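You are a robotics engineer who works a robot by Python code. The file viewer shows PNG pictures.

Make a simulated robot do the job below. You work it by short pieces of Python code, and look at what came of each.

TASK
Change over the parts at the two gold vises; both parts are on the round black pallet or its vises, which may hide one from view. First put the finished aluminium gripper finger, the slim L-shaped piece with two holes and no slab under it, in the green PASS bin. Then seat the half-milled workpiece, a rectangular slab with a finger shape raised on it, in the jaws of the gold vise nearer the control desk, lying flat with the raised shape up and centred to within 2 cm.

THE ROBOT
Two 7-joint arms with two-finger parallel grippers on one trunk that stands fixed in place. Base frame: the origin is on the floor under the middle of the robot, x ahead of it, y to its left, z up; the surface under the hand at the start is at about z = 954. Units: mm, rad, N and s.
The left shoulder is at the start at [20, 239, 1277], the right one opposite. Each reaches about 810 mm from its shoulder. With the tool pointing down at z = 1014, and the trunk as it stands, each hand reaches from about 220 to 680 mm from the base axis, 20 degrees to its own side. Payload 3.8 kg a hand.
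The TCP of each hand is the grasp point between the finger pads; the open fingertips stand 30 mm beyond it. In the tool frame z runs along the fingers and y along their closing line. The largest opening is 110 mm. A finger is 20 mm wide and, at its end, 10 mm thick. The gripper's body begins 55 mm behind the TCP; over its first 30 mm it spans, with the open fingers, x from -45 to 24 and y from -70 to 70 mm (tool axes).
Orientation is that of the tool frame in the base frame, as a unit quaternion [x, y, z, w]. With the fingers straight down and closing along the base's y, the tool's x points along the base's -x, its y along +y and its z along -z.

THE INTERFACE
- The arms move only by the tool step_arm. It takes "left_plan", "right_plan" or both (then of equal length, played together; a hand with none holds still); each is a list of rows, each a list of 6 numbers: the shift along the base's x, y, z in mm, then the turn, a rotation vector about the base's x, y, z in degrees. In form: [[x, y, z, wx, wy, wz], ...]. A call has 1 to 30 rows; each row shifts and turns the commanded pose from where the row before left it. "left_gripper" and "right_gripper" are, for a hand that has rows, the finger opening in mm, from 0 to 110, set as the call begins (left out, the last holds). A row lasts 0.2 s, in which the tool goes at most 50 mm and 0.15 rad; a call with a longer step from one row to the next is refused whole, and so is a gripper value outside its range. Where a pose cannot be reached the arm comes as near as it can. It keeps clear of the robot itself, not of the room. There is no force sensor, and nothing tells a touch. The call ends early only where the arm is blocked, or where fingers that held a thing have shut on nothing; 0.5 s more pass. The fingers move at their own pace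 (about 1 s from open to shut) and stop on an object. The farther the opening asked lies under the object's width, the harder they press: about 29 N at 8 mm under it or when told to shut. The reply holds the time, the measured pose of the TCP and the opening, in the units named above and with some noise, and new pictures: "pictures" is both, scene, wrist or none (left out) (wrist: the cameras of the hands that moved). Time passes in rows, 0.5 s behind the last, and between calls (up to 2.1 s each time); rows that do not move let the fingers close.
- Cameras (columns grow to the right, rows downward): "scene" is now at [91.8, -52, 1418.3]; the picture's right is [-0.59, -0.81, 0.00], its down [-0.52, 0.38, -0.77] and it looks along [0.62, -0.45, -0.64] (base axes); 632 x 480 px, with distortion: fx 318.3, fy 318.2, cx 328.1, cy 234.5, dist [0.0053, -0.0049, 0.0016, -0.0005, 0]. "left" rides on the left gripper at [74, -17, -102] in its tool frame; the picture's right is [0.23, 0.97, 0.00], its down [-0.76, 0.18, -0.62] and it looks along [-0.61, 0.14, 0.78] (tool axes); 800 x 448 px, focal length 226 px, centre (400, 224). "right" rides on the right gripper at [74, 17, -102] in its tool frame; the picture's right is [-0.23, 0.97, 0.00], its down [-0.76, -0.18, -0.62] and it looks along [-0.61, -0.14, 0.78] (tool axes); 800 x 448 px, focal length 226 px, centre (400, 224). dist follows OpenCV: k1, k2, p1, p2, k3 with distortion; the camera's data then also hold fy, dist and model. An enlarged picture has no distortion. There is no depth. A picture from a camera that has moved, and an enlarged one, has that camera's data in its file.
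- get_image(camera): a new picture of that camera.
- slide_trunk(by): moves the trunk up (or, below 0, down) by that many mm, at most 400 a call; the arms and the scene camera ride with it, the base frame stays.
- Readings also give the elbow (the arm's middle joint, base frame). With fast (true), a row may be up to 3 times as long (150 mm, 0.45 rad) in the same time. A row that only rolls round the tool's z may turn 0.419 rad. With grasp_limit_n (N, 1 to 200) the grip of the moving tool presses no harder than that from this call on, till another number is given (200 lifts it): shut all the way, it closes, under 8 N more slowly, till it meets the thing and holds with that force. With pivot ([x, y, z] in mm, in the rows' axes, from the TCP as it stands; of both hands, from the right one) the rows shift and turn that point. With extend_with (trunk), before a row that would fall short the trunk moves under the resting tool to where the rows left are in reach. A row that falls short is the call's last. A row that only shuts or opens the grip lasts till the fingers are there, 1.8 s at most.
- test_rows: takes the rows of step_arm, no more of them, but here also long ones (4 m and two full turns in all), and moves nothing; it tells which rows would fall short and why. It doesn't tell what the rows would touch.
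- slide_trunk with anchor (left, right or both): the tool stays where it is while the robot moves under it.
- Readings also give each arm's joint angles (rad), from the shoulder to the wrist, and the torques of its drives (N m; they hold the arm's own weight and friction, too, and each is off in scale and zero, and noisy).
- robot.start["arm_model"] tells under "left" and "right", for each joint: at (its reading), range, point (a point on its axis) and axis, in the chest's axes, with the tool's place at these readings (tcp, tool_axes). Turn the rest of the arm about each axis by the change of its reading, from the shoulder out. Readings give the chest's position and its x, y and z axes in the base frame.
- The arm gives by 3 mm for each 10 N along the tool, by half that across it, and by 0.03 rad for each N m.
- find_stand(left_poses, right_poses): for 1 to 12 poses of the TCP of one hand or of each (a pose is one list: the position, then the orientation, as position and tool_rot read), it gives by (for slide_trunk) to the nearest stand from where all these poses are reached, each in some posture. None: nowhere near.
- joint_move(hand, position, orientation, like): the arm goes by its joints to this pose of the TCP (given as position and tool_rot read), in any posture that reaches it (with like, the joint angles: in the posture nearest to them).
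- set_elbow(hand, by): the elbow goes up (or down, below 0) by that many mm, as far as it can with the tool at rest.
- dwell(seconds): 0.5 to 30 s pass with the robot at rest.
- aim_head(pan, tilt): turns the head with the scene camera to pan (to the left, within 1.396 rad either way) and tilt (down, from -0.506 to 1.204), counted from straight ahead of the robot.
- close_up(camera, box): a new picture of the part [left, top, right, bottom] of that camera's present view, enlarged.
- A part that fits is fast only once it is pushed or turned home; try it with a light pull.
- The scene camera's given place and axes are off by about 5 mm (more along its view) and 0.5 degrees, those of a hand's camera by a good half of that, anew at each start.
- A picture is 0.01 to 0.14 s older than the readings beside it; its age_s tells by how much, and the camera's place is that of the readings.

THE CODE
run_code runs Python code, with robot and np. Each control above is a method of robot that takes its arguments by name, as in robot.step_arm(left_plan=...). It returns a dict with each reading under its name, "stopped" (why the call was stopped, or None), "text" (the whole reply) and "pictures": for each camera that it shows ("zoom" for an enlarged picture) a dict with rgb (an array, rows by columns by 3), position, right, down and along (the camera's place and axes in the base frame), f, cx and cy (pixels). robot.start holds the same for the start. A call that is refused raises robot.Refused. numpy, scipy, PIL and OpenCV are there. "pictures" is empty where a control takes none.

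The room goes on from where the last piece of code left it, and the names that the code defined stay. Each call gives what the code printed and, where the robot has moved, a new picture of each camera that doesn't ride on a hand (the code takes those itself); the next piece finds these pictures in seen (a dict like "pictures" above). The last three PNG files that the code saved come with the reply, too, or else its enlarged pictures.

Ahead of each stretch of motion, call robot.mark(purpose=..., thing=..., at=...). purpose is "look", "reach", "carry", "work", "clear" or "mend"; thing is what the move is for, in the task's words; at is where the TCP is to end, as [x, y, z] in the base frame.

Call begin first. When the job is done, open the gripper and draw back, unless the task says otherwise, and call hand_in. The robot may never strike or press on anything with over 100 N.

Request:
begin()

```text
The code runs in /workdir/runs/start0.
t: 0.0
left_position: [421.3, -20.9, 1310.2]
left_tool_rot: [0.0, 1.0, 0.0, -0.001]
left_gripper_width: 109.8
left_joint angles: [1.922, 0.094, -1.339, 1.312, -1.283, 1.902, -1.833]
left_joint torques: [14.98, 2.45, 6.05, -2.03, -0.09, 0.0, -0.08]
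left_elbow: [324.8, 241.5, 1396.8]
right_position: [323.2, -415.3, 1228.4]
right_tool_rot: [0.001, 1.0, 0.0, 0.001]
right_gripper_width: 110.1
right_joint angles: [-0.047, 1.906, 0.291, 2.03, -1.164, 1.628, -2.613]
right_joint torques: [6.95, 9.26, 4.94, -3.27, 0.02, 0.05, -0.07]
right_elbow: [54.8, -542.9, 1389.3]
trunk travel left (down, up): [-374.0, 196.0]
chest position: [0.8, 0.7, 1278.0]
chest axes: [[1.0, 0.0, 0.0], [0.0, 1.0, 0.0], [0.0, 0.0, 1.0]]
head pan, tilt: [-0.632, 0.696]
at 0 s; pictures: scene
```

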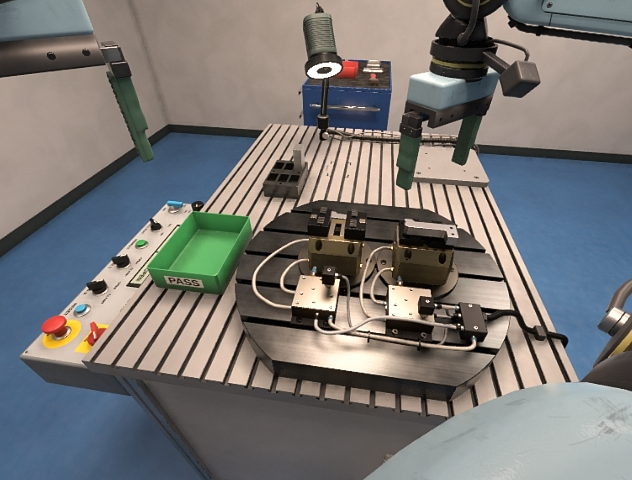

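```python
print(robot.start.keys())
print(robot.start['arm_model'])
from PIL import Image
import cv2
def save(p,name):
    Image.fromarray(p['rgb']).save(name)
r=robot.close_up(camera='scene',box=[280,180,490,340]); z1=r['pictures']['zoom']; save(z1,'z1.png'); print(r['text']); print({k:v for k,v in z1.items() if k!='rgb'}, z1['rgb'].shape)
r=robot.get_image(camera='right'); wr0=r['pictures']['right']; save(wr0,'wr0.png'); print({k:v for k,v in wr0.items() if k!='rgb'})
r=robot.get_image(camera='left'); wl0=r['pictures']['left']; save(wl0,'wl0.png')
sc0=robot.start['pictures']['scene'];print({k:v for k,v in sc0.items() if k!='rgb'})
```

```text
dict_keys(['stopped', 'text', 't', 'left_position', 'left_tool_rot', 'left_gripper_width', 'left_joint angles', 'left_joint torques', 'left_elbow', 'right_position', 'right_tool_rot', 'right_gripper_width', 'right_joint angles', 'right_joint torques', 'right_elbow', 'trunk travel left (down, up)', 'chest position', 'chest axes', 'head pan, tilt', 'pictures', 'arm_model'])
{'left': {'at': [1.92161, 0.09355, -1.33902, 1.31284, -1.28352, 1.90311, -1.8326], 'range': [[-1.15192, 2.96706], [-0.40143, 2.56563], [-2.56563, 2.56563], [0.03491, 2.51327], [-2.86234, 2.86234], [-2.00713, 2.00713], [-3.00197, 3.00197]], 'point': [[20.0, 169.8, 0.0], [20.0, 238.8, 0.0], [110.4, 247.8, 33.1], [321.6, 240.3, 117.6], [371.6, 163.3, 156.6], [421.2, -21.5, 222.6], [421.2, -21.5, 167.6]], 'axis': [[0.0, -1.0, 0.0], [-0.3436, 0.0, 0.9391], [-0.935, -0.0934, -0.3421], [0.3546, -0.2288, -0.9066], [-0.2448, 0.9131, -0.3261], [0.9659, 0.2589, 0.0], [0.0, -0.0001, 1.0]], 'slides': [False, False, False, False, False, False, False], 'tcp': [421.2, -21.5, 32.6], 'tool_axes': [[-1.0, -0.0002, 0.0], [-0.0002, 1.0, 0.0001], [0.0, 0.0001, -1.0]]}, 'right': {'at':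 [-0.0466, 1.9059, 0.29095, 2.02964, -1.16466, 1.62787, -2.61276], 'range': [[-1.15192, 2.96706], [-0.40143, 2.56563], [-2.56563, 2.56563], [0.03491, 2.51327], [-2.86234, 2.86234], [-2.00713, 2.00713], [-3.00197, 3.00197]], 'point': [[20.0, -169.8, 0.0], [20.0, -238.8, 0.0], [21.5, -330.1, 31.8], [53.6, -540.5, 112.6], [148.9, -516.4, 129.7], [323.4, -414.6, 141.3], [323.4, -414.6, 86.3]], 'axis': [[0.0, -1.0, 0.0], [-0.9989, 0.0, 0.0466], [0.0153, -0.9444, 0.3285], [-0.2445, 0.3151, 0.9171], [0.8625, 0.5029, 0.0572], [-0.5037, 0.8639, -0.0002], [0.0002, -0.0001, -1.0]], 'slides': [False, False, False, False, False, False, False], 'tcp': [323.4, -414.7, -48.7], 'tool_axes': [[-1.0, 0.001, -0.0002], [0.001, 1.0, -0.0001], [0.0002, -0.0001, -1.0]]}}
2.99 times; it has an f, cx and cy of its own
{'position': array([  91.8,  -52. , 1418.3]), 'right': array([-0.5912, -0.8065,  0.    ]), 'down': array([-0.5173,  0.3791, -0.7673]), 'along': array([ 0.6188, -0.4536, -0.6413]), 'f': 952.7, 'cx': 145.5, 'cy': 163.6, 'age_s': 0.028} (479, 632, 3)
{'position': array([ 251.9, -396.9, 1329.1]), 'right': array([0.2292, 0.9734, 0.    ]), 'down': array([ 0.7623, -0.1795,  0.6219]), 'along': array([ 0.6053, -0.1425, -0.7831]), 'f': 226.4, 'cx': 400.0, 'cy': 224.0, 'age_s': 0.027}
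{'position': array([  91.8,  -52. , 1418.3]), 'right': array([-0.5912, -0.8065,  0.    ]), 'down': array([-0.5173,  0.3791, -0.7673]), 'along': array([ 0.6188, -0.4536, -0.6413]), 'f': 318.3, 'cx': 328.1, 'cy': 234.5, 'fy': 318.2, 'dist': array([ 0.0053, -0.0049,  0.0016, -0.0005,  0.    ]), 'model': 'radial', 'age_s': 0.028}
at 0 s; pictures: z1.png, wr0.png, wl0.png
```

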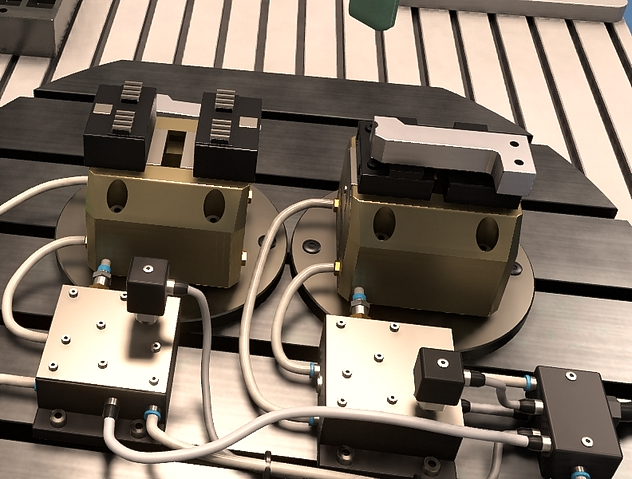

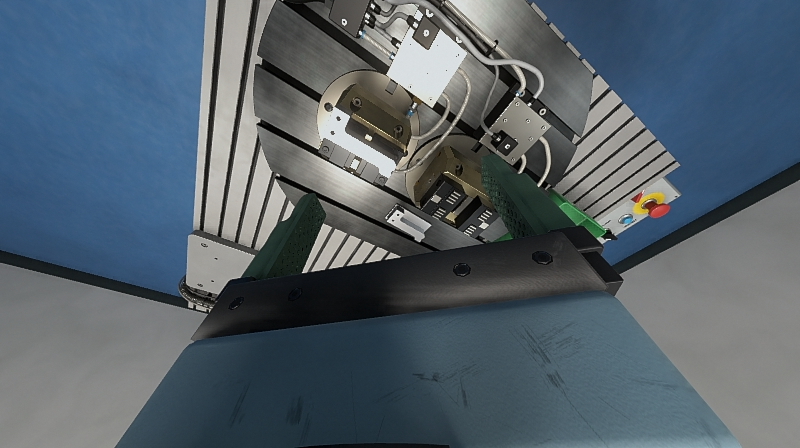

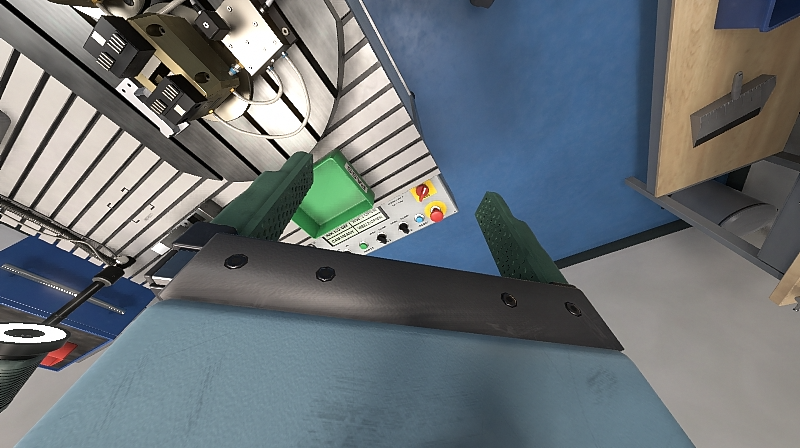

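```python
def zoom(cam,box,name):
    r=robot.close_up(camera=cam,box=box); z=r['pictures']['zoom']; save(z,name); return z
zr1=zoom('right',[300,95,420,195],'zr1.png')
zr2=zoom('right',[370,155,510,255],'zr2.png')
zl1=zoom('left',[70,5,250,150],'zl1.png')
for z in (zr1,zr2,zl1): print({k:v for k,v in z.items() if k!='rgb'}, z['rgb'].shape)
```

```text
{'position': array([ 251.9, -396.9, 1329.1]), 'right': array([0.2292, 0.9734, 0.    ]), 'down': array([ 0.7623, -0.1795,  0.6219]), 'along': array([ 0.6053, -0.1425, -0.7831]), 'f': 1014.2, 'cx': 579.2, 'cy': 577.9, 'age_s': 0.027} (448, 800, 3)
{'position': array([ 251.9, -396.9, 1329.1]), 'right': array([0.2292, 0.9734, 0.    ]), 'down': array([ 0.7623, -0.1795,  0.6219]), 'along': array([ 0.6053, -0.1425, -0.7831]), 'f': 1014.2, 'cx': 220.8, 'cy': 309.1, 'age_s': 0.027} (448, 800, 3)
{'position': array([ 347. ,  -37.9, 1411.8]), 'right': array([-0.2284,  0.9736, -0.    ]), 'down': array([0.7613, 0.1786, 0.6234]), 'along': array([ 0.6069,  0.1424, -0.782 ]), 'f': 699.5, 'cx': 1141.5, 'cy': 676.6, 'age_s': 0.037} (448, 800, 3)
at 0 s; pictures: zr1.png, zr2.png, zl1.png
```

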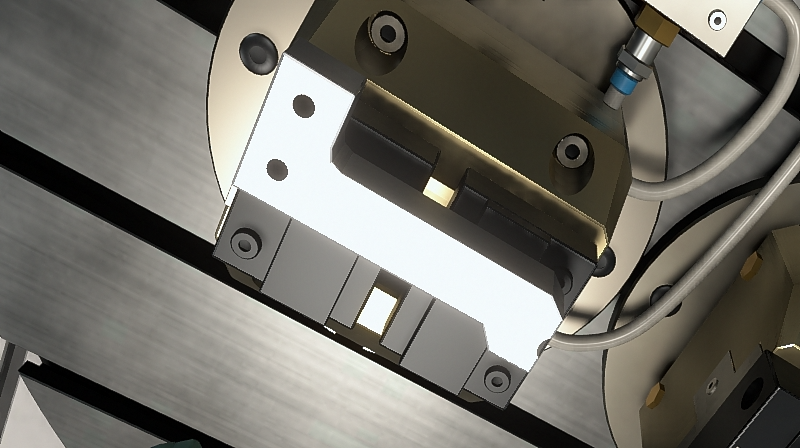

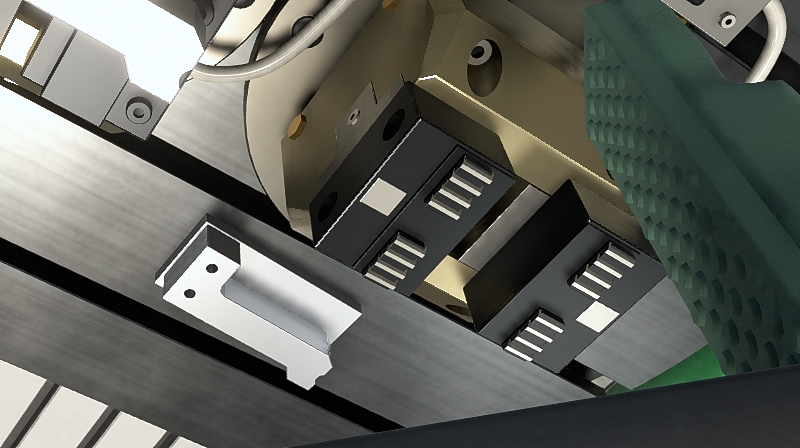

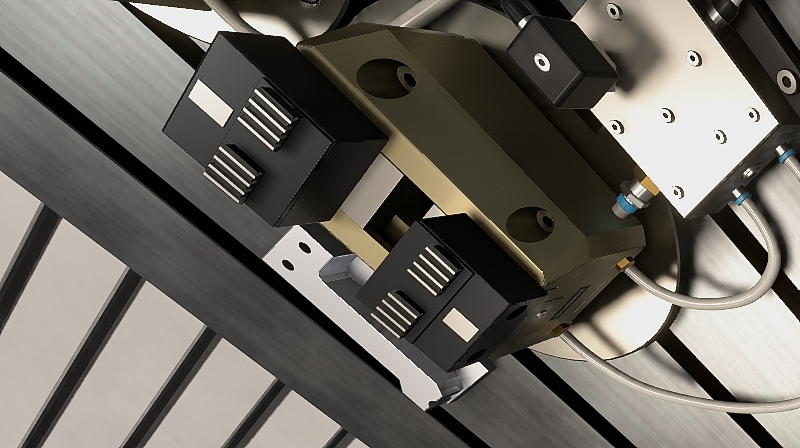

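```python
zs1=zoom('scene',[385,200,475,268],'zs1.png')
zs2=zoom('scene',[295,190,385,258],'zs2.png')
zs3=zoom('scene',[130,195,280,309],'zs3.png')
for z in (zs1,zs2,zs3): print({k:v for k,v in z.items() if k!='rgb'}, z['rgb'].shape)
```

```text
{'position': array([  91.8,  -52. , 1418.3]), 'right': array([-0.5912, -0.8065,  0.    ]), 'down': array([-0.5173,  0.3791, -0.7673]), 'along': array([ 0.6188, -0.4536, -0.6413]), 'f': 2233.5, 'cx': -399.3, 'cy': 243.4, 'age_s': 0.028} (479, 632, 3)
{'position': array([  91.8,  -52. , 1418.3]), 'right': array([-0.5912, -0.8065,  0.    ]), 'down': array([-0.5173,  0.3791, -0.7673]), 'along': array([ 0.6188, -0.4536, -0.6413]), 'f': 2233.5, 'cx': 232.2, 'cy': 313.0, 'age_s': 0.028} (479, 632, 3)
{'position': array([  91.8,  -52. , 1418.3]), 'right': array([-0.5912, -0.8065,  0.    ]), 'down': array([-0.5173,  0.3791, -0.7673]), 'along': array([ 0.6188, -0.4536, -0.6413]), 'f': 1335.7, 'cx': 831.7, 'cy': 166.3, 'age_s': 0.028} (479, 632, 3)
at 0 s; pictures: zs1.png, zs2.png, zs3.png
```

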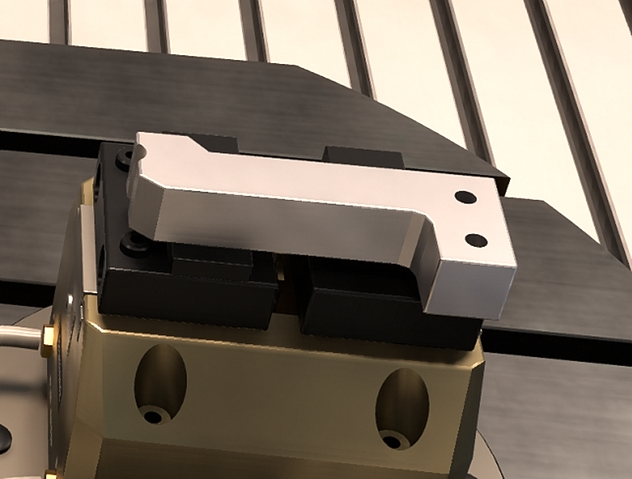

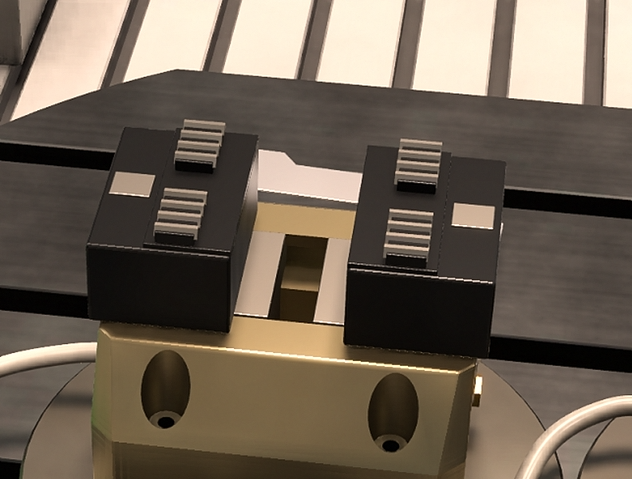

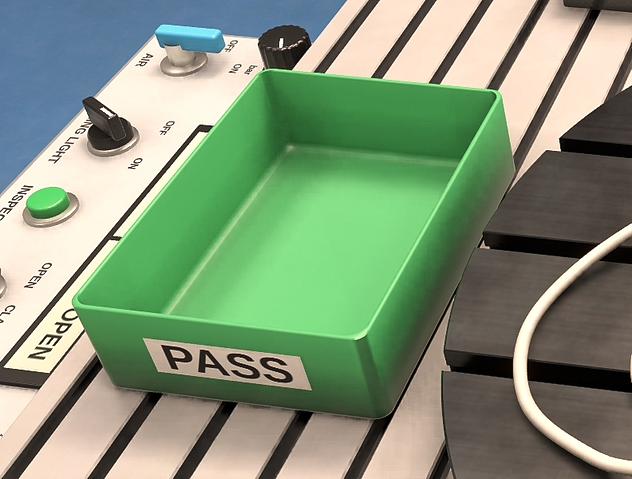

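```python
def ray(p,u,v):
    x=(u-p['cx'])/p['f']; y=(v-p['cy'])/p.get('fy',p['f'])
    if 'dist' in p:
        K=np.array([[p['f'],0,p['cx']],[0,p['fy'],p['cy']],[0,0,1]])
        x,y=cv2.undistortPoints(np.array([[[u,v]]],float),K,np.array(p['dist']))[0,0]
    d=np.array(p['along'])+x*np.array(p['right'])+y*np.array(p['down'])
    return np.array(p['position'],float), d/np.linalg.norm(d)
def tri(*obs):
    A=np.zeros((3,3));b=np.zeros(3);rs=[]
    for p,u,v in obs:
        o,d=ray(p,u,v);M=np.eye(3)-np.outer(d,d);A+=M;b+=M@o;rs.append((o,M))
    X=np.linalg.solve(A,b)
    return X.round(1),[round(float(np.linalg.norm(M@(X-o))),1) for o,M in rs]
def onz(p,u,v,z):
    o,d=ray(p,u,v);return (o+d*(z-o[2])/d[2]).round(1)
def proj(p,X):
    d=np.array(X,float)-p['position'];w=d@p['along']
    return np.array([p['cx']+p['f']*(d@p['right'])/w,p['cy']+p['f']*(d@p['down'])/w])
print('finger hole near',tri((zs1,476,240),(zr1,303,105)))
print('finger hole far',tri((zs1,465,197),(zr1,277,170)))
print('finger c1',tri((zs1,516,267),(zr1,285,53)))
print('finger c2',tri((zs1,439,260),(zr1,355,95)))
print('finger c3',tri((zs1,496,179),(zr1,233,185)))
print('finger tip',tri((zs1,137,133),(zr1,527,372)))
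print('finger notch',tri((zs1,210,152),(zr1,484,323)))
print('vise R pad',tri((zs2,473,215),(zr2,383,197),(zl1,211,102)))
print('vise L pad',tri((zs2,131,184),(zr2,598,317),(zl1,461,325)))
print('wp holes',tri((zr2,211,268),(zl1,305,247)),tri((zr2,190,293),(zl1,288,265)))
print('wp tip',tri((zr2,308,389),(zl1,424,410)))
print('wp notch',tri((zr2,288,368),(zl1,400,380),(zs2,298,165)))
zd=zoom('left',[290,140,470,270],'zd.png')
zd2=zoom('scene',[20,190,220,370],'zd2.png')
```

```text
finger hole near (array([ 300.5, -474. , 1068.7]), [3.4, 3.4])
finger hole far (array([ 313.2, -486.6, 1067.9]), [3.3, 3.3])
finger c1 (array([ 288.8, -473.8, 1068.4]), [3.2, 3.2])
finger c2 (array([ 301.5, -461.4, 1067.9]), [3.5, 3.5])
finger c3 (array([ 313.7, -499.1, 1067.8]), [2.9, 2.9])
finger tip (array([ 382.3, -441.4, 1065.3]), [3.0, 3.0])
finger notch (array([ 364.1, -448.7, 1067.3]), [2.9, 2.9])
vise R pad (array([ 426.7, -383.7, 1063.4]), [6.5, 2.9, 4.3])
vise L pad (array([ 491.9, -319.4, 1062.2]), [6.2, 2.6, 4.3])
wp holes (array([ 500.8, -459.8,  977.5]), [0.0, 0.0]) (array([ 511.9, -472. ,  978.1]), [0.4, 0.4])
wp tip (array([ 581.8, -432.2,  976.3]), [0.5, 0.5])
wp notch (array([ 568.4, -436.6,  974.4]), [2.4, 4.4, 6.4])
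at 0 s; pictures: zd.png, zd2.png
```

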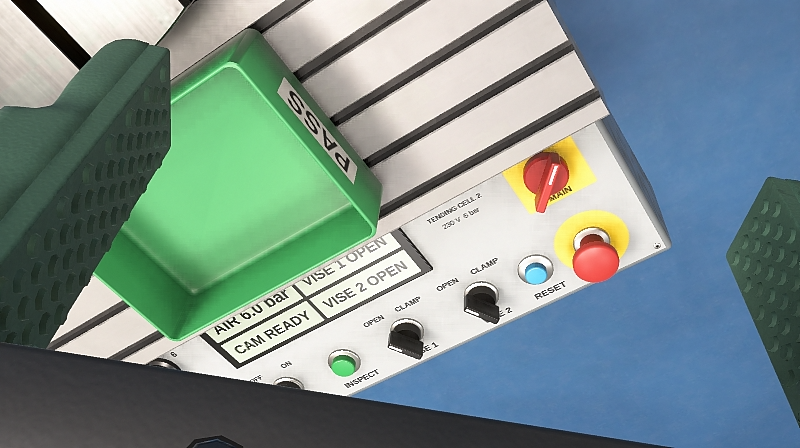

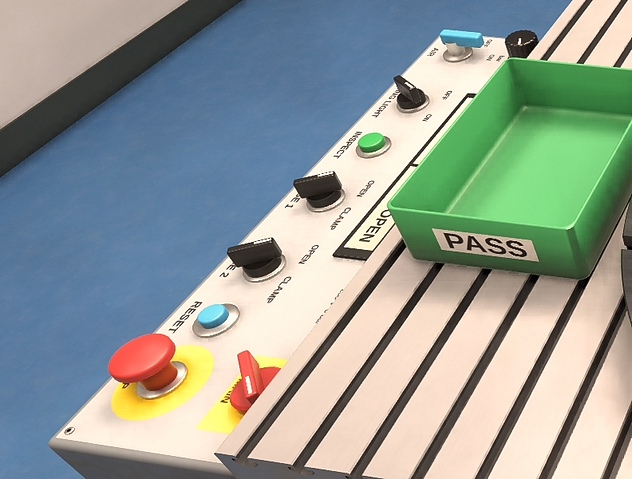

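```python
zr3=zoom('right',[415,168,505,243],'zr3.png')
zl2=zoom('left',[80,10,160,85],'zl2.png')
zl3=zoom('left',[112,68,212,143],'zl3.png')
```

```text
at 0 s; pictures: zr3.png, zl2.png, zl3.png
```

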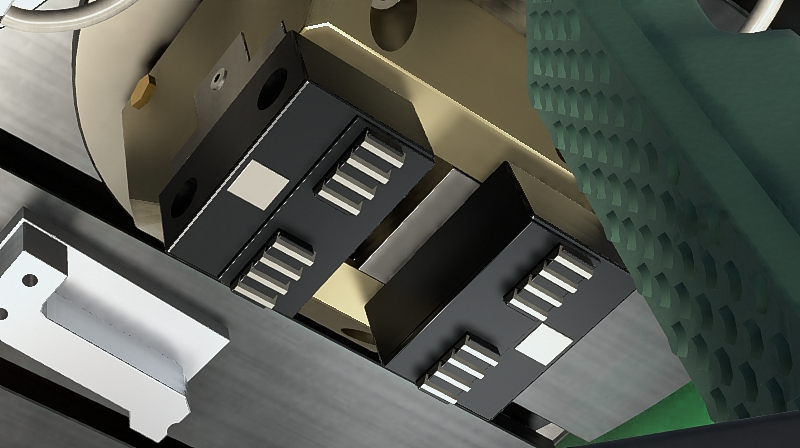

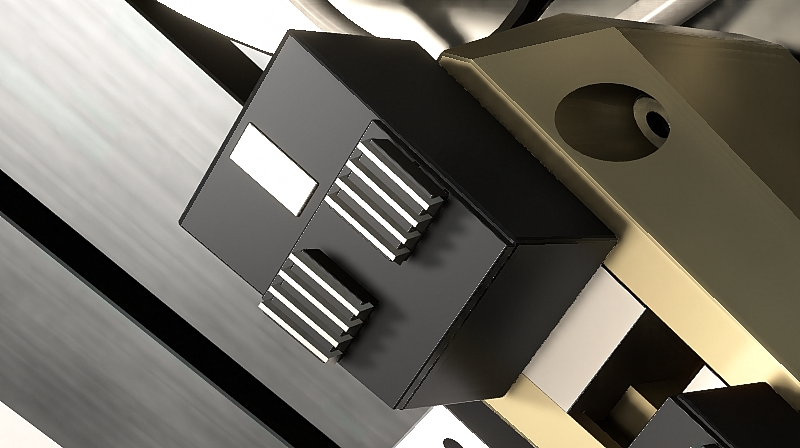

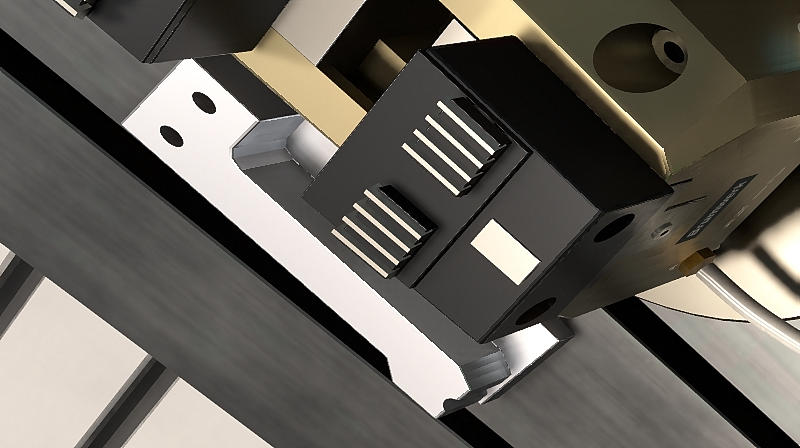

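```python
zr4=zoom('right',[375,198,445,248],'zr4.png')
zs4=zoom('scene',[303,203,370,245],'zs4.png')
```

```text
at 0 s; pictures: zr4.png, zs4.png
```

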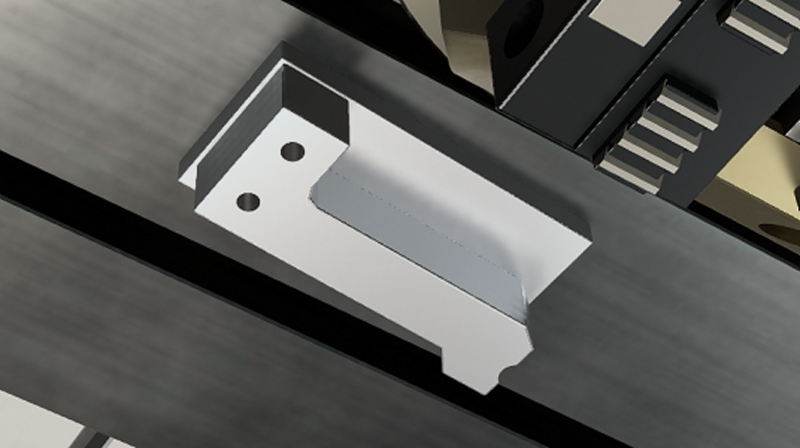

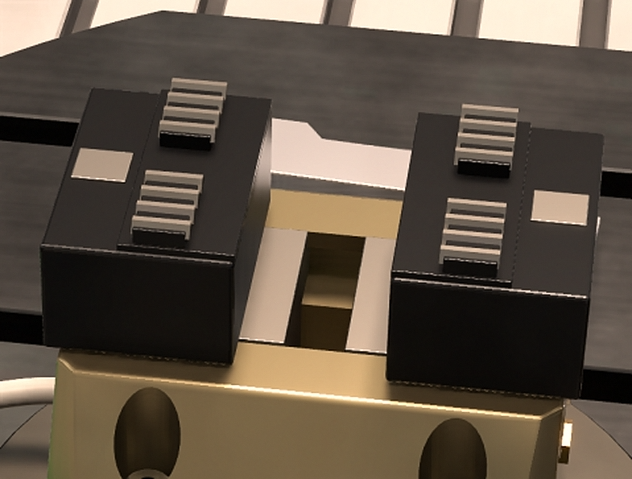

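```python
ang=np.radians(44.5)
U=np.array([np.cos(ang),np.sin(ang),0]);V=np.array([np.sin(ang),-np.cos(ang),0])
def uv(X): return np.array([X@U,X@V,X[2]]).round(1)
def T(name,*obs):
    X,r=tri(*obs);print(name,X,uv(X),r);return X
T('R outer near',(zr3,307,82),(zl2,290,31))
T('R outer far',(zr3,165,252),(zl2,180,223))
T('R inner near',(zr3,434,158),(zl2,512,243))
T('R inner far',(zr3,294,318),(zl2,394,408))
T('L inner near',(zr3,533,218),(zl3,421,50))
T('L inner far',(zr3,384,366),(zl3,303,199))
T('L outer far',(zr3,490,421),(zl3,478,343))
T('Rn t1 a',(zr3,365,140),(zl2,361,143));T('Rn t1 b',(zr3,403,163),(zl2,429,207))
T('Rn t4 a',(zr3,320,194),(zl2,327,197));T('Rn t4 b',(zr3,357,213),(zl2,397,260))
T('Rf t1 a',(zr3,273,244),(zl2,291,255));T('Rf t1 b',(zr3,311,263),(zl2,360,315))
T('Rf t4 a',(zr3,235,288),(zl2,260,304));T('Rf t4 b',(zr3,271,306),(zl2,329,362))
T('Ln t1 a',(zr3,556,256),(zl3,439,103));T('Ln t1 b',(zr3,591,277),(zl3,493,152))
T('Ln t4 a',(zr3,510,301),(zl3,404,146));T('Ln t4 b',(zr3,545,320),(zl3,457,194))
T('Lf t1 a',(zr3,462,345),(zl3,366,191));T('Lf t1 b',(zr3,497,364),(zl3,420,237))
T('Lf t4 a',(zr3,421,385),(zl3,333,231));T('Lf t4 b',(zr3,455,402),(zl3,387,277))
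T('Rpad',(zr3,260,184),(zl2,274,169));T('Lpad',(zr3,544,344),(zl3,505,252))
T('wp c far',(zr4,195,210),(zl3,122,124));T('wp c near',(zr4,283,107),(zl3,189,59));T('wp c near2',(zr4,349,146),(zl3,259,120))
T('wp tip',(zr4,486,395),(zl3,437,417));T('wp n',(zr4,443,347),(zl3,387,357));T('wp n2',(zr4,443,372),(zl3,391,379))
T('wp slab near left',(zr4,592,241),(zl3,559,341));T('wp slab near left bottom',(zr4,587,218),(zl3,575,338))
```

```text
R outer near [ 400.4 -372.5 1064.7] [  24.5  546.3 1064.7] [0.8, 0.8]
R outer far [ 438.4 -410.5 1064.4] [  25.   600.1 1064.4] [0.4, 0.4]
R inner near [ 426.8 -346.7 1064.3] [  61.4  546.4 1064.3] [0.4, 0.4]
R inner far [ 464.2 -383.1 1066.1] [  62.6  598.6 1066.1] [0.2, 0.2]
L inner near [ 448.6 -325.2 1064.5] [  92.   546.4 1064.5] [0.2, 0.2]
L inner far [ 486.6 -362.6 1064.6] [  92.9  599.7 1064.6] [0.2, 0.2]
L outer far [ 513.1 -336.5 1063.2] [ 130.1  599.6 1063.2] [0.1, 0.1]
Rn t1 a [ 414.5 -362.4 1070.5] [  41.6  549.  1070.5] [0.4, 0.4]
Rn t1 b [ 422.6 -354.7 1070.3] [  52.8  549.2 1070.3] [0.3, 0.3]
Rn t4 a [ 425.7 -373.4 1070.8] [  41.9  564.7 1070.8] [0.8, 0.8]
Rn t4 b [ 433.9 -365.7 1069.8] [  53.2  565.  1069.8] [0.4, 0.4]
Rf t1 a [ 437.6 -385.5 1070.4] [  41.9  581.7 1070.4] [0.4, 0.4]
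Rf t1 b [ 445.7 -377.5 1069.9] [  53.3  581.6 1069.9] [0.1, 0.1]
Rf t4 a [ 448.2 -395.9 1070.6] [  42.2  596.5 1070.6] [0.2, 0.2]
Rf t4 b [ 456.5 -388.3 1069.8] [  53.4  596.9 1069.8] [0.0, 0.0]
Ln t1 a [ 457.2 -321.3 1069.3] [ 100.9  549.6 1069.3] [0.2, 0.2]
Ln t1 b [ 465.  -313.3 1069.5] [ 112.1  549.4 1069.5] [0.4, 0.4]
Ln t4 a [ 468.2 -332.1 1069.3] [ 101.2  565.  1069.3] [0.3, 0.3]
Ln t4 b [ 475.9 -324.  1069.6] [ 112.3  564.7 1069.6] [0.2, 0.2]
Lf t1 a [ 479.9 -343.9 1069.2] [ 101.2  581.7 1069.2] [0.0, 0.0]
Lf t1 b [ 487.6 -335.7 1069.5] [ 112.5  581.2 1069.5] [0.1, 0.1]
Lf t4 a [ 490.7 -354.6 1069.3] [ 101.4  596.9 1069.3] [0.1, 0.1]
Lf t4 b [ 498.7 -346.5 1069.3] [ 112.8  596.7 1069.3] [0.2, 0.2]
Rpad [ 424.  -386.1 1065.4] [  31.8  572.6 1065.4] [0.4, 0.4]
Lpad [ 489.  -322.6 1063.6] [ 122.7  572.8 1063.6] [0.1, 0.1]
wp c far [ 511.8 -484.1  977.9] [ 25.7 704.  977.9] [0.4, 0.4]
wp c near [ 490.2 -459.   977. ] [ 27.9 671.  977. ] [0.5, 0.5]
wp c near2 [ 502.5 -447.4  977.4] [ 44.8 671.3 977.4] [0.0, 0.0]
wp tip [ 582.2 -431.9  976.3] [112.5 716.1 976.3] [0.2, 0.2]
wp n [ 564.9 -439.   976.7] [ 95.2 709.1 976.7] [0.5, 0.5]
wp n2 [ 572.  -440.4  977.1] [ 99.3 715.  977.1] [0.3, 0.3]
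wp slab near left [ 556.3 -400.9  958.4] [115.8 675.9 958.4] [0.4, 0.4]
wp slab near left bottom [ 557.  -401.4  950.2] [115.9 676.7 950.2] [1.3, 1.3]
at 0 s; pictures: none, as the robot has not moved
```

```python
def Z(name,p,u,v,z):
    X=onz(p,u,v,z);print(name,X,uv(X));return X
for z in (958.4,960):
    a=Z('slab nr',zr4,282,57,z);b=Z('slab fr',zr4,178,180,z);c=Z('slab nl',zr4,592,241,z)
    print(np.linalg.norm(a-b),np.linalg.norm(a-c))
for n,(u,v) in dict(c1=(283,107),c3=(195,210),c2=(349,146),inner=(313,205),inner2=(527,324),n=(443,347),n2=(443,372),tip=(486,395),tip2=(533,349)).items(): Z('wp '+n,zr4,u,v,977.2)
print()
for n,(u,v) in dict(c1=(285,53),c3=(233,185),c2=(355,95),inner=(338,170),inner2=(553,296),n=(484,323),n2=(488,349),tip=(527,372),tip2=(562,321),h1=(303,105),h2=(277,170)).items(): Z('f '+n,zr1,u,v,1070)
for n,(u,v) in dict(a=(325,318),b=(262,280),c=(398,360),d=(462,395),e=(351,328),f=(380,342),g=(214,256),h=(503,408)).items(): Z('v2 '+n,zr1,u,v,1052)
zr5=zoom('right',[310,100,410,156],'zr5.png')
zr6=zoom('right',[330,135,420,186],'zr6.png')
zs5=zoom('scene',[395,212,465,255],'zs5.png')
```

```text
slab nr [ 489.2 -459.1  958.4] [ 27.1 670.3 958.4]
slab fr [ 516.4 -490.3  958.4] [ 24.7 711.7 958.4]
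slab nl [ 555.9 -400.7  958.4] [115.6 675.4 958.4]
41.39178662488488 88.65353912845218
slab nr [ 488.2 -458.9  960. ] [ 26.6 669.5 960. ]
slab fr [ 515.3 -489.9  960. ] [ 24.2 710.6 960. ]
slab nl [ 554.6 -400.7  960. ] [114.7 674.5 960. ]
41.175356707623045 88.2960927787861
wp c1 [ 489.5 -458.8  977.2] [ 27.6 670.3 977.2]
wp c3 [ 511.8 -484.1  977.2] [ 25.7 704.  977.2]
wp c2 [ 502.6 -447.4  977.2] [ 44.9 671.4 977.2]
wp inner [ 516.4 -458.6  977.2] [ 46.9 689.  977.2]
wp inner2 [ 561.3 -418.6  977.2] [106.9 692.  977.2]
wp n [ 563.8 -438.7  977.2] [ 94.6 708.1 977.2]
wp n2 [ 571.5 -440.2  977.2] [ 99.1 714.5 977.2]
wp tip [ 581.1 -431.7  977.2] [111.9 715.2 977.2]
wp tip2 [ 569.2 -418.5  977.2] [112.7 697.5 977.2]

f c1 [ 285.7 -474.7 1070. ] [-128.9  538.8 1070. ]
f c3 [ 310.5 -499.4 1070. ] [-128.6  573.8 1070. ]
f c2 [ 297.9 -462.3 1070. ] [-111.6  538.5 1070. ]
f inner [ 313.1 -472.6 1070. ] [-107.9  556.5 1070. ]
f inner2 [ 356.9 -428.8 1070. ] [ -46.  556. 1070.]
f n [ 360.1 -449.  1070. ] [ -57.9  572.6 1070. ]
f n2 [ 367.7 -450.1 1070. ] [ -53.2  578.8 1070. ]
f tip [ 376.9 -441.4 1070. ] [ -40.6  579.  1070. ]
f tip2 [ 364.4 -428.2 1070. ] [ -40.2  560.8 1070. ]
f h1 [ 297.2 -475.1 1070. ] [-121.   547.2 1070. ]
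f h2 [ 309.7 -487.3 1070. ] [-120.7  564.6 1070. ]
v2 a [ 355.5 -497.  1052. ] [ -94.8  603.7 1052. ]
v2 b [ 340.8 -510.  1052. ] [-114.4  602.6 1052. ]
v2 c [ 373.  -480.9 1052. ] [ -71.   604.4 1052. ]
v2 d [ 388.5 -465.8 1052. ] [ -49.4  604.5 1052. ]
v2 e [ 360.2 -490.8 1052. ] [ -87.1  602.5 1052. ]
v2 f [ 366.3 -484.1 1052. ] [ -78.  602. 1052.]
v2 g [ 331.3 -520.1 1052. ] [-128.2  603.2 1052. ]
v2 h [ 395.7 -454.9 1052. ] [ -36.6  601.8 1052. ]
at 0 s; pictures: zr5.png, zr6.png, zs5.png
```

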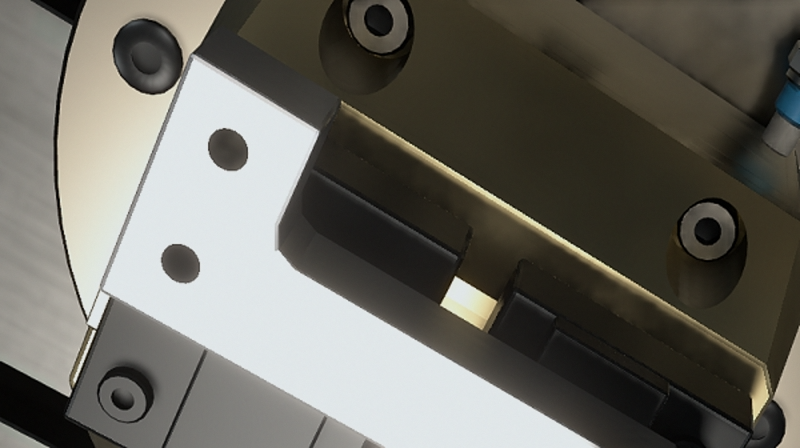

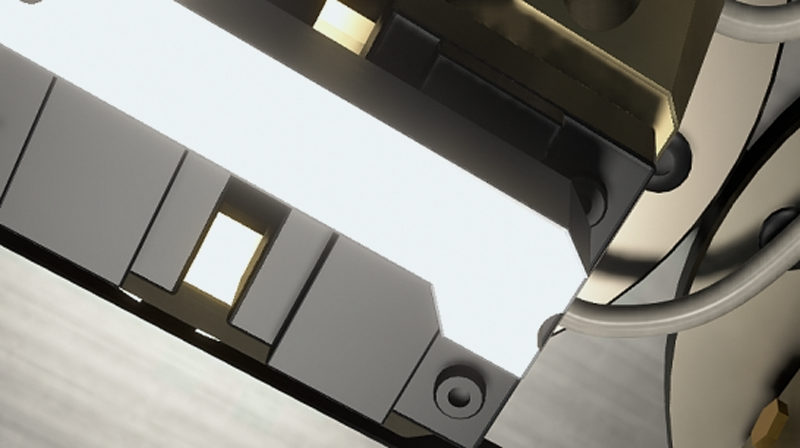

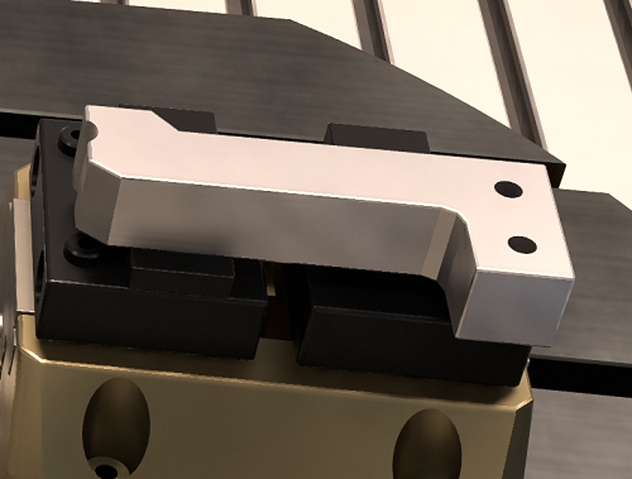

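```python
from scipy.optimize import least_squares
from scipy.spatial.transform import Rotation as Rot
tracks={
'Ron':[(zr3,307,82),(zl2,290,31),(zs4,589,294)],
'Rof':[(zr3,165,252),(zl2,180,223),(zs4,603,134)],
'Rin':[(zr3,434,158),(zl2,512,243),(zs4,392,272)],
'Rif':[(zr3,294,318),(zl2,394,408),(zs4,418,113)],
'Lin':[(zr3,533,218),(zl3,421,50),(zs4,234,255)],
'Lif':[(zr3,384,366),(zl3,303,199),(zs4,271,100)],
'Lof':[(zr3,490,421),(zl3,478,343),(zs4,92,89)],
'Lon':[(zl3,599,209),(zs4,41,246)],
'Rpad':[(zr3,260,184),(zl2,274,169),(zs4,560,208)],
'Lpad':[(zr3,544,344),(zl3,505,252),(zs4,102,165)],
'wn':[(zr4,443,347),(zl3,387,357),(zs4,322,138)],
'wn2':[(zr4,443,372),(zl3,391,379),(zs4,307,122)],
'h1':[(zr5,228,149),(zs5,522,244)],'h2':[(zr5,180,263),(zs5,508,189)],
'c1':[(zr5,193,55),(zs5,575,279)],'c2':[(zr5,320,130),(zs5,476,270)],'c3':[(zr5,101,289),(zs5,548,165)],
'n':[(zr6,431,283),(zs5,180,131)],'n2':[(zr6,440,334),(zs5,153,110)],'tip':[(zr6,521,378),(zs5,85,105)],'in2':[(zr6,568,230),(zs5,121,176)],
'binNL':[(zd,380,232),(zs3,75,302)],'binNR':[(zd,232,63),(zs3,363,338)],'binFL':[(zd,174,340),(zs3,263,70)],
}
camid=lambda p:{92:0,252:1,347:2}[int(round(p['position'][0]))]
def adj(p,d):
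    R=Rot.from_rotvec(d[3:]).as_matrix();q=dict(p);q['position']=p['position']+d[:3]
    for k in('right','down','along'):q[k]=R@p[k]
    return q
names=list(tracks);X0=np.array([tri(*tracks[n])[0] for n in names])
def res(x):
    D=x[:18].reshape(3,6);X=x[18:].reshape(-1,3);r=[]
    for i,n in enumerate(names):
        for p,u,v in tracks[n]:
            r+=list((proj(adj(p,D[camid(p)]),X[i])-[u,v])/(4 if 'bin' in n else 1.5))
    for i,(sp,sr) in enumerate([(5,.5),(2.5,.3),(2.5,.3)]):
        r+=list(D[i,:3]/sp)+list(D[i,3:]/np.radians(sr))
    return np.array(r)
s=least_squares(res,np.r_[np.zeros(18),X0.ravel()],x_scale='jac',loss='soft_l1')
D=s.x[:18].reshape(3,6);print(D[:,:3].round(1),np.degrees(D[:,3:]).round(2),s.cost)
P=dict(zip(names,s.x[18:].reshape(-1,3)))
for n in names:print(n,P[n].round(1),uv(P[n]))
zs3a=adj(zs3,D[0]);zb=np.mean([P[n][2] for n in('binNL','binNR','binFL')])
C=[Z('bin',zs3a,u,v,zb) for u,v in[(75,302),(363,338),(499,91),(263,70)]];print(np.mean(C,0),uv(np.mean(C,0)))
T('bin bottom NR',(adj(zd,D[2]),254,28),(zs3a,385,417))
T('bin floor FL',(adj(zd,D[2]),195,290),(zs3a,290,148))
zs5a=adj(zs5,D[0])
for z in range(1044,1056,2):print(z,proj(zs5a,[*P['c1'][:2],z]).round(),proj(zs5a,[*P['c2'][:2],z]).round())
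for yaw in (44.5,-135.5):
    print(robot.test_rows(right_plan=[[12,-48,-80,0,0,yaw],[0,0,-62,0,0,0]])['text'])
```

```text
[[-4.1 -0.5  0.6]
 [-1.   0.5  2.1]
 [ 2.5 -0.4 -2.4]] [[-0.28 -0.02 -0.29]
 [ 0.09 -0.07 -0.03]
 [ 0.16  0.01  0.29]] 12.543878376419453
Ron [ 403.8 -371.4 1061.2] [  27.7  548.  1061.2]
Rof [ 442.6 -410.1 1060. ] [  28.2  602.7 1060. ]
Rin [ 430.3 -344.9 1061.7] [  65.1  547.6 1061.7]
Rif [ 468.2 -382.1 1062.4] [  66.2  600.7 1062.4]
Lin [ 451.9 -323.2 1062.4] [  95.8  547.3 1062.4]
Lif [ 490.5 -361.2 1061.5] [  96.7  601.4 1061.5]
Lof [ 516.8 -334.6 1060.6] [ 134.1  600.9 1060.6]
Lon [ 476.9 -295.4 1062.3] [ 133.1  545.  1062.3]
Rpad [ 427.7 -385.2 1061.5] [  35.1  574.5 1061.5]
Lpad [ 492.5 -320.5 1061.4] [ 126.7  573.8 1061.4]
wn [ 570.4 -438.8  971.8] [ 99.2 712.8 971.8]
wn2 [ 577.7 -440.2  972.1] [103.5 718.9 972.1]
h1 [ 296.4 -473.7 1073.3] [-120.6  545.7 1073.3]
h2 [ 308.7 -486.1 1072.9] [-120.5  563.  1072.9]
c1 [ 284.9 -473.9 1072.6] [-129.   537.7 1072.6]
c2 [ 297.2 -461.2 1072.7] [-111.3  537.2 1072.7]
c3 [ 309.2 -498.2 1073.1] [-128.6  572.1 1073.1]
n [ 358.8 -448.2 1073.5] [ -58.2  571.1 1073.5]
n2 [ 366.5 -449.1 1073.5] [ -53.4  577.2 1073.5]
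tip [ 376.  -439.9 1073. ] [ -40.1  577.3 1073. ]
in2 [ 355.8 -427.9 1073.5] [ -46.2  554.5 1073.5]
binNL [663.1 -29.9 959.9] [452.  486.2 959.9]
binNR [ 565.  -133.4  954.4] [309.5 491.1 954.4]
binFL [ 801.4 -165.9  958.5] [455.3 680.1 958.5]
bin [666.2 -30.8 957.6] [453.6 488.9 957.6]
bin [ 561.8 -133.2  957.6] [307.3 488.8 957.6]
bin [ 702.  -269.8  957.6] [311.6 684.5 957.6]
bin [ 803.4 -166.8  957.6] [456.1 682.1 957.6]
[ 683.35 -150.15  957.6 ] [382.2 586.1 957.6]
bin bottom NR [ 562.5 -131.4  900.9] [309.1 488.  900.9] [0.4, 0.4]
bin floor FL [ 794.7 -164.8  903.9] [451.3 674.6 903.9] [1.4, 1.4]
1044 [535. 392.] [441. 383.]
1046 [537. 384.] [443. 376.]
1048 [540. 376.] [445. 368.]
1050 [543. 369.] [448. 360.]
1052 [546. 361.] [450. 353.]
1054 [548. 353.] [453. 345.]
right hand would fall short: row 1, 2 (row 1: joint 7 at its end (1 is at the shoulder); short by 47.0 mm and 0.384 rad; another posture of the arm reaches the last pose; with extend_with the robot looks for a place from which the rows are in reach)
every row is in reach
at 0 s; pictures: scene
```

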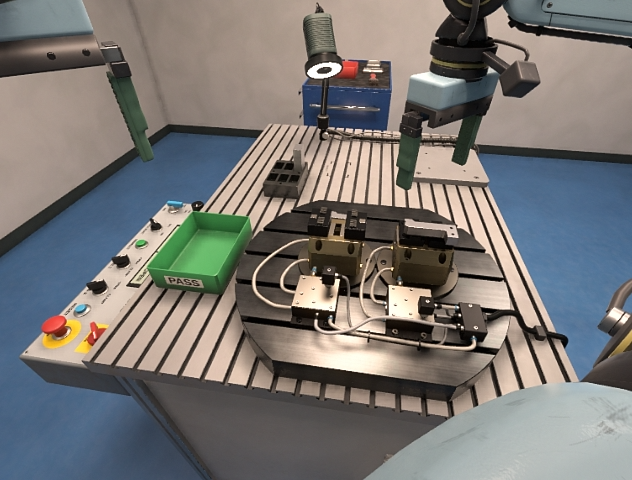

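```python
from scipy.spatial.transform import Slerp
Zv=np.array([0,0,1.])
def toolR(az,tilt=0):
    # az: azimuth of the camera side (tool x); tilt: fingers lean toward that side
    a=np.radians(az);t=np.radians(tilt);h=np.array([np.cos(a),np.sin(a),0])
    z=np.sin(t)*h-np.cos(t)*Zv;x=np.cos(t)*h+np.sin(t)*Zv
    return Rot.from_matrix(np.c_[x,np.cross(z,x),z])
def W(u,v,z): return u*U+v*V+z*Zv
cur={'p':np.array(robot.start['right_position'],float),'R':Rot.from_quat(robot.start['right_tool_rot'])}
def plan(pts,R1=None,rspan=(0,1),blend=40,vmax=42,wmax=0.14,p0=None,R0=None,ramp=0.22):
    p0=cur['p'] if p0 is None else p0;R0=cur['R'] if R0 is None else R0;R1=R0 if R1 is None else R1
    Q=[np.array(p0,float)]+[np.array(p,float) for p in pts];d=[Q[0]]
    for i in range(1,len(Q)-1):
        a,b,c=Q[i-1:i+2];la=np.linalg.norm(a-b);lc=np.linalg.norm(c-b)
        s=b+(a-b)*min(blend/la,.5);e=b+(c-b)*min(blend/lc,.5)
        d+=[(1-t)**2*s+2*t*(1-t)*b+t*t*e for t in np.linspace(0,1,20)]
    d=np.array(d+[Q[-1]]);L=np.r_[0,np.cumsum(np.linalg.norm(np.diff(d,axis=0),axis=1)+1e-9)]
    S=np.linspace(0,1,600);pos=lambda s:np.stack([np.interp(s*L[-1],L,d[:,k]) for k in range(3)],-1)
    fr=lambda s:np.clip((s-rspan[0])/(rspan[1]-rspan[0]),0,1)
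    sl=Slerp([0,1],Rot.concatenate([R0,R1]));A=(R1*R0.inv()).magnitude()
    c=np.r_[0,np.cumsum(np.maximum(np.diff(S)*L[-1]/vmax,np.diff(fr(S))*A/wmax))]
    N=max(2,int(np.ceil(c[-1]/(1-ramp))));t=np.linspace(0,1,1000);e=np.cumsum(np.minimum(1,np.minimum(t,1-t)/ramp));e=(e-e[0])/(e[-1]-e[0])
    s=np.interp(np.interp(np.linspace(0,1,N+1),t,e)*c[-1],c,S);Pn=pos(s);Rn=sl(fr(s))
    return [[*map(float,Pn[i+1]-Pn[i]),*map(float,np.degrees((Rn[i+1]*Rn[i].inv()).as_rotvec()))] for i in range(N)]
def go(rows,**k):
    r=robot.step_arm(right_plan=rows,**k)
    for w in rows: cur['p']=cur['p']+np.array(w[:3]);cur['R']=Rot.from_rotvec(np.radians(w[3:]))*cur['R']
    m=np.array(r['right_position']);Rm=Rot.from_quat(r['right_tool_rot'])
    print('rows',len(rows),'stopped',r['stopped'],'pos',m,uv(m),'err',(m-cur['p']).round(1),'rot err',np.degrees((Rm*cur['R'].inv()).as_rotvec()).round(2),'w',r['right_gripper_width'])
    print(' q',r['right_joint angles'],'tau',r['right_joint torques'],'elbow',r['right_elbow'],'chest',r['chest position'])
    return r
def one(p0,R0,p1,R1): return [*map(float,p1-p0),*map(float,np.degrees((R1*R0.inv()).as_rotvec()))]
def chain(poses):
    p,R=cur['p'],cur['R'];o=[]
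    for p1,R1 in poses:o.append(one(p,R,np.array(p1,float),R1));p,R=np.array(p1,float),R1
    return o
Rg=toolR(44.5,20);zg=Rg.as_matrix()[:,2]
g=W(-85,563,1059.5)-30*zg;print(g)
Rb=toolR(0,20)
poses=[(g+[0,0,50],Rg),(g,Rg),(g+[0,0,60],Rg),([500,-290,1150],toolR(20,20)),([655,-140,1060],Rb),([655,-140,935],Rb),([655,-140,1060],Rb),([600,-380,1090],toolR(40,5)),([540,-450,1060],toolR(48)),([540,-450,990],toolR(48)),([540,-450,1140],toolR(48)),([460,-355,1140],toolR(-45.5)),([460,-355,1100],toolR(-45.5))]
print(robot.test_rows(right_plan=chain(poses))['text'])
print('ring light',tri((sc0,323,70),(wl0,18,335)))
print('stock in tray',onz(sc0,298,195,905))
```

```text
[ 326.667247   -468.32904295 1087.69077862]
every row is in reach
ring light (array([ 958.3, -669.3, 1190.4]), [8.1, 8.1])
stock in tray [ 786.5 -451.   905. ]
at 0 s; pictures: scene
```

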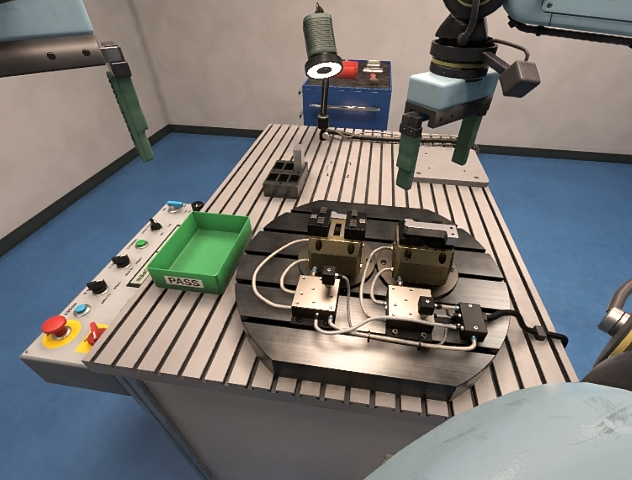

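```python
pre=g-48*zg
robot.mark(purpose='reach',thing='finished aluminium gripper finger',at=[float(x) for x in g])
rows=plan([g-85*zg,pre],Rg,rspan=(0,0.9))
print(len(rows),robot.test_rows(right_plan=rows)['text'])
r=go(rows,right_gripper=50,pictures='wrist')
w1=robot.get_image(camera='right')['pictures']['right'];save(w1,'w1.png')
c=proj(w1,W(-85,560,1070));print(c)
za=zoom('right',[int(c[0]-150),int(c[1]-84),int(c[0]+150),int(c[1]+84)],'za.png')
for n in ('h1','h2','c1','c2','c3','n','n2','tip','in2'):print(n,proj(za,P[n]).round())
```

```text
23 every row is in reach
rows 23 stopped None pos [ 314.9 -478.3 1132.1] [-110.6  561.9 1132.1] err [-0.1  1.5 -0.7] rot err [ 0.02 -0.04  0.14] w 50.3
 q [0.482, 2.025, -0.705, 2.019, -1.023, 0.979, -0.749] tau [3.82, 8.96, 5.02, -2.99, 0.09, -0.24, -0.05] elbow [-16.2, -537.4, 1396.4] chest [-0.4, 0.4, 1277.2]
[394.79862752 162.97355466]
h1 [381. 353.]
h2 [436. 342.]
c1 [363. 383.]
c2 [348. 329.]
c3 [470. 362.]
n [419. 119.]
n2 [437.  95.]
tip [428.  41.]
in2 [350.  86.]
at 5 s; pictures: scene, w1.png, za.png
```

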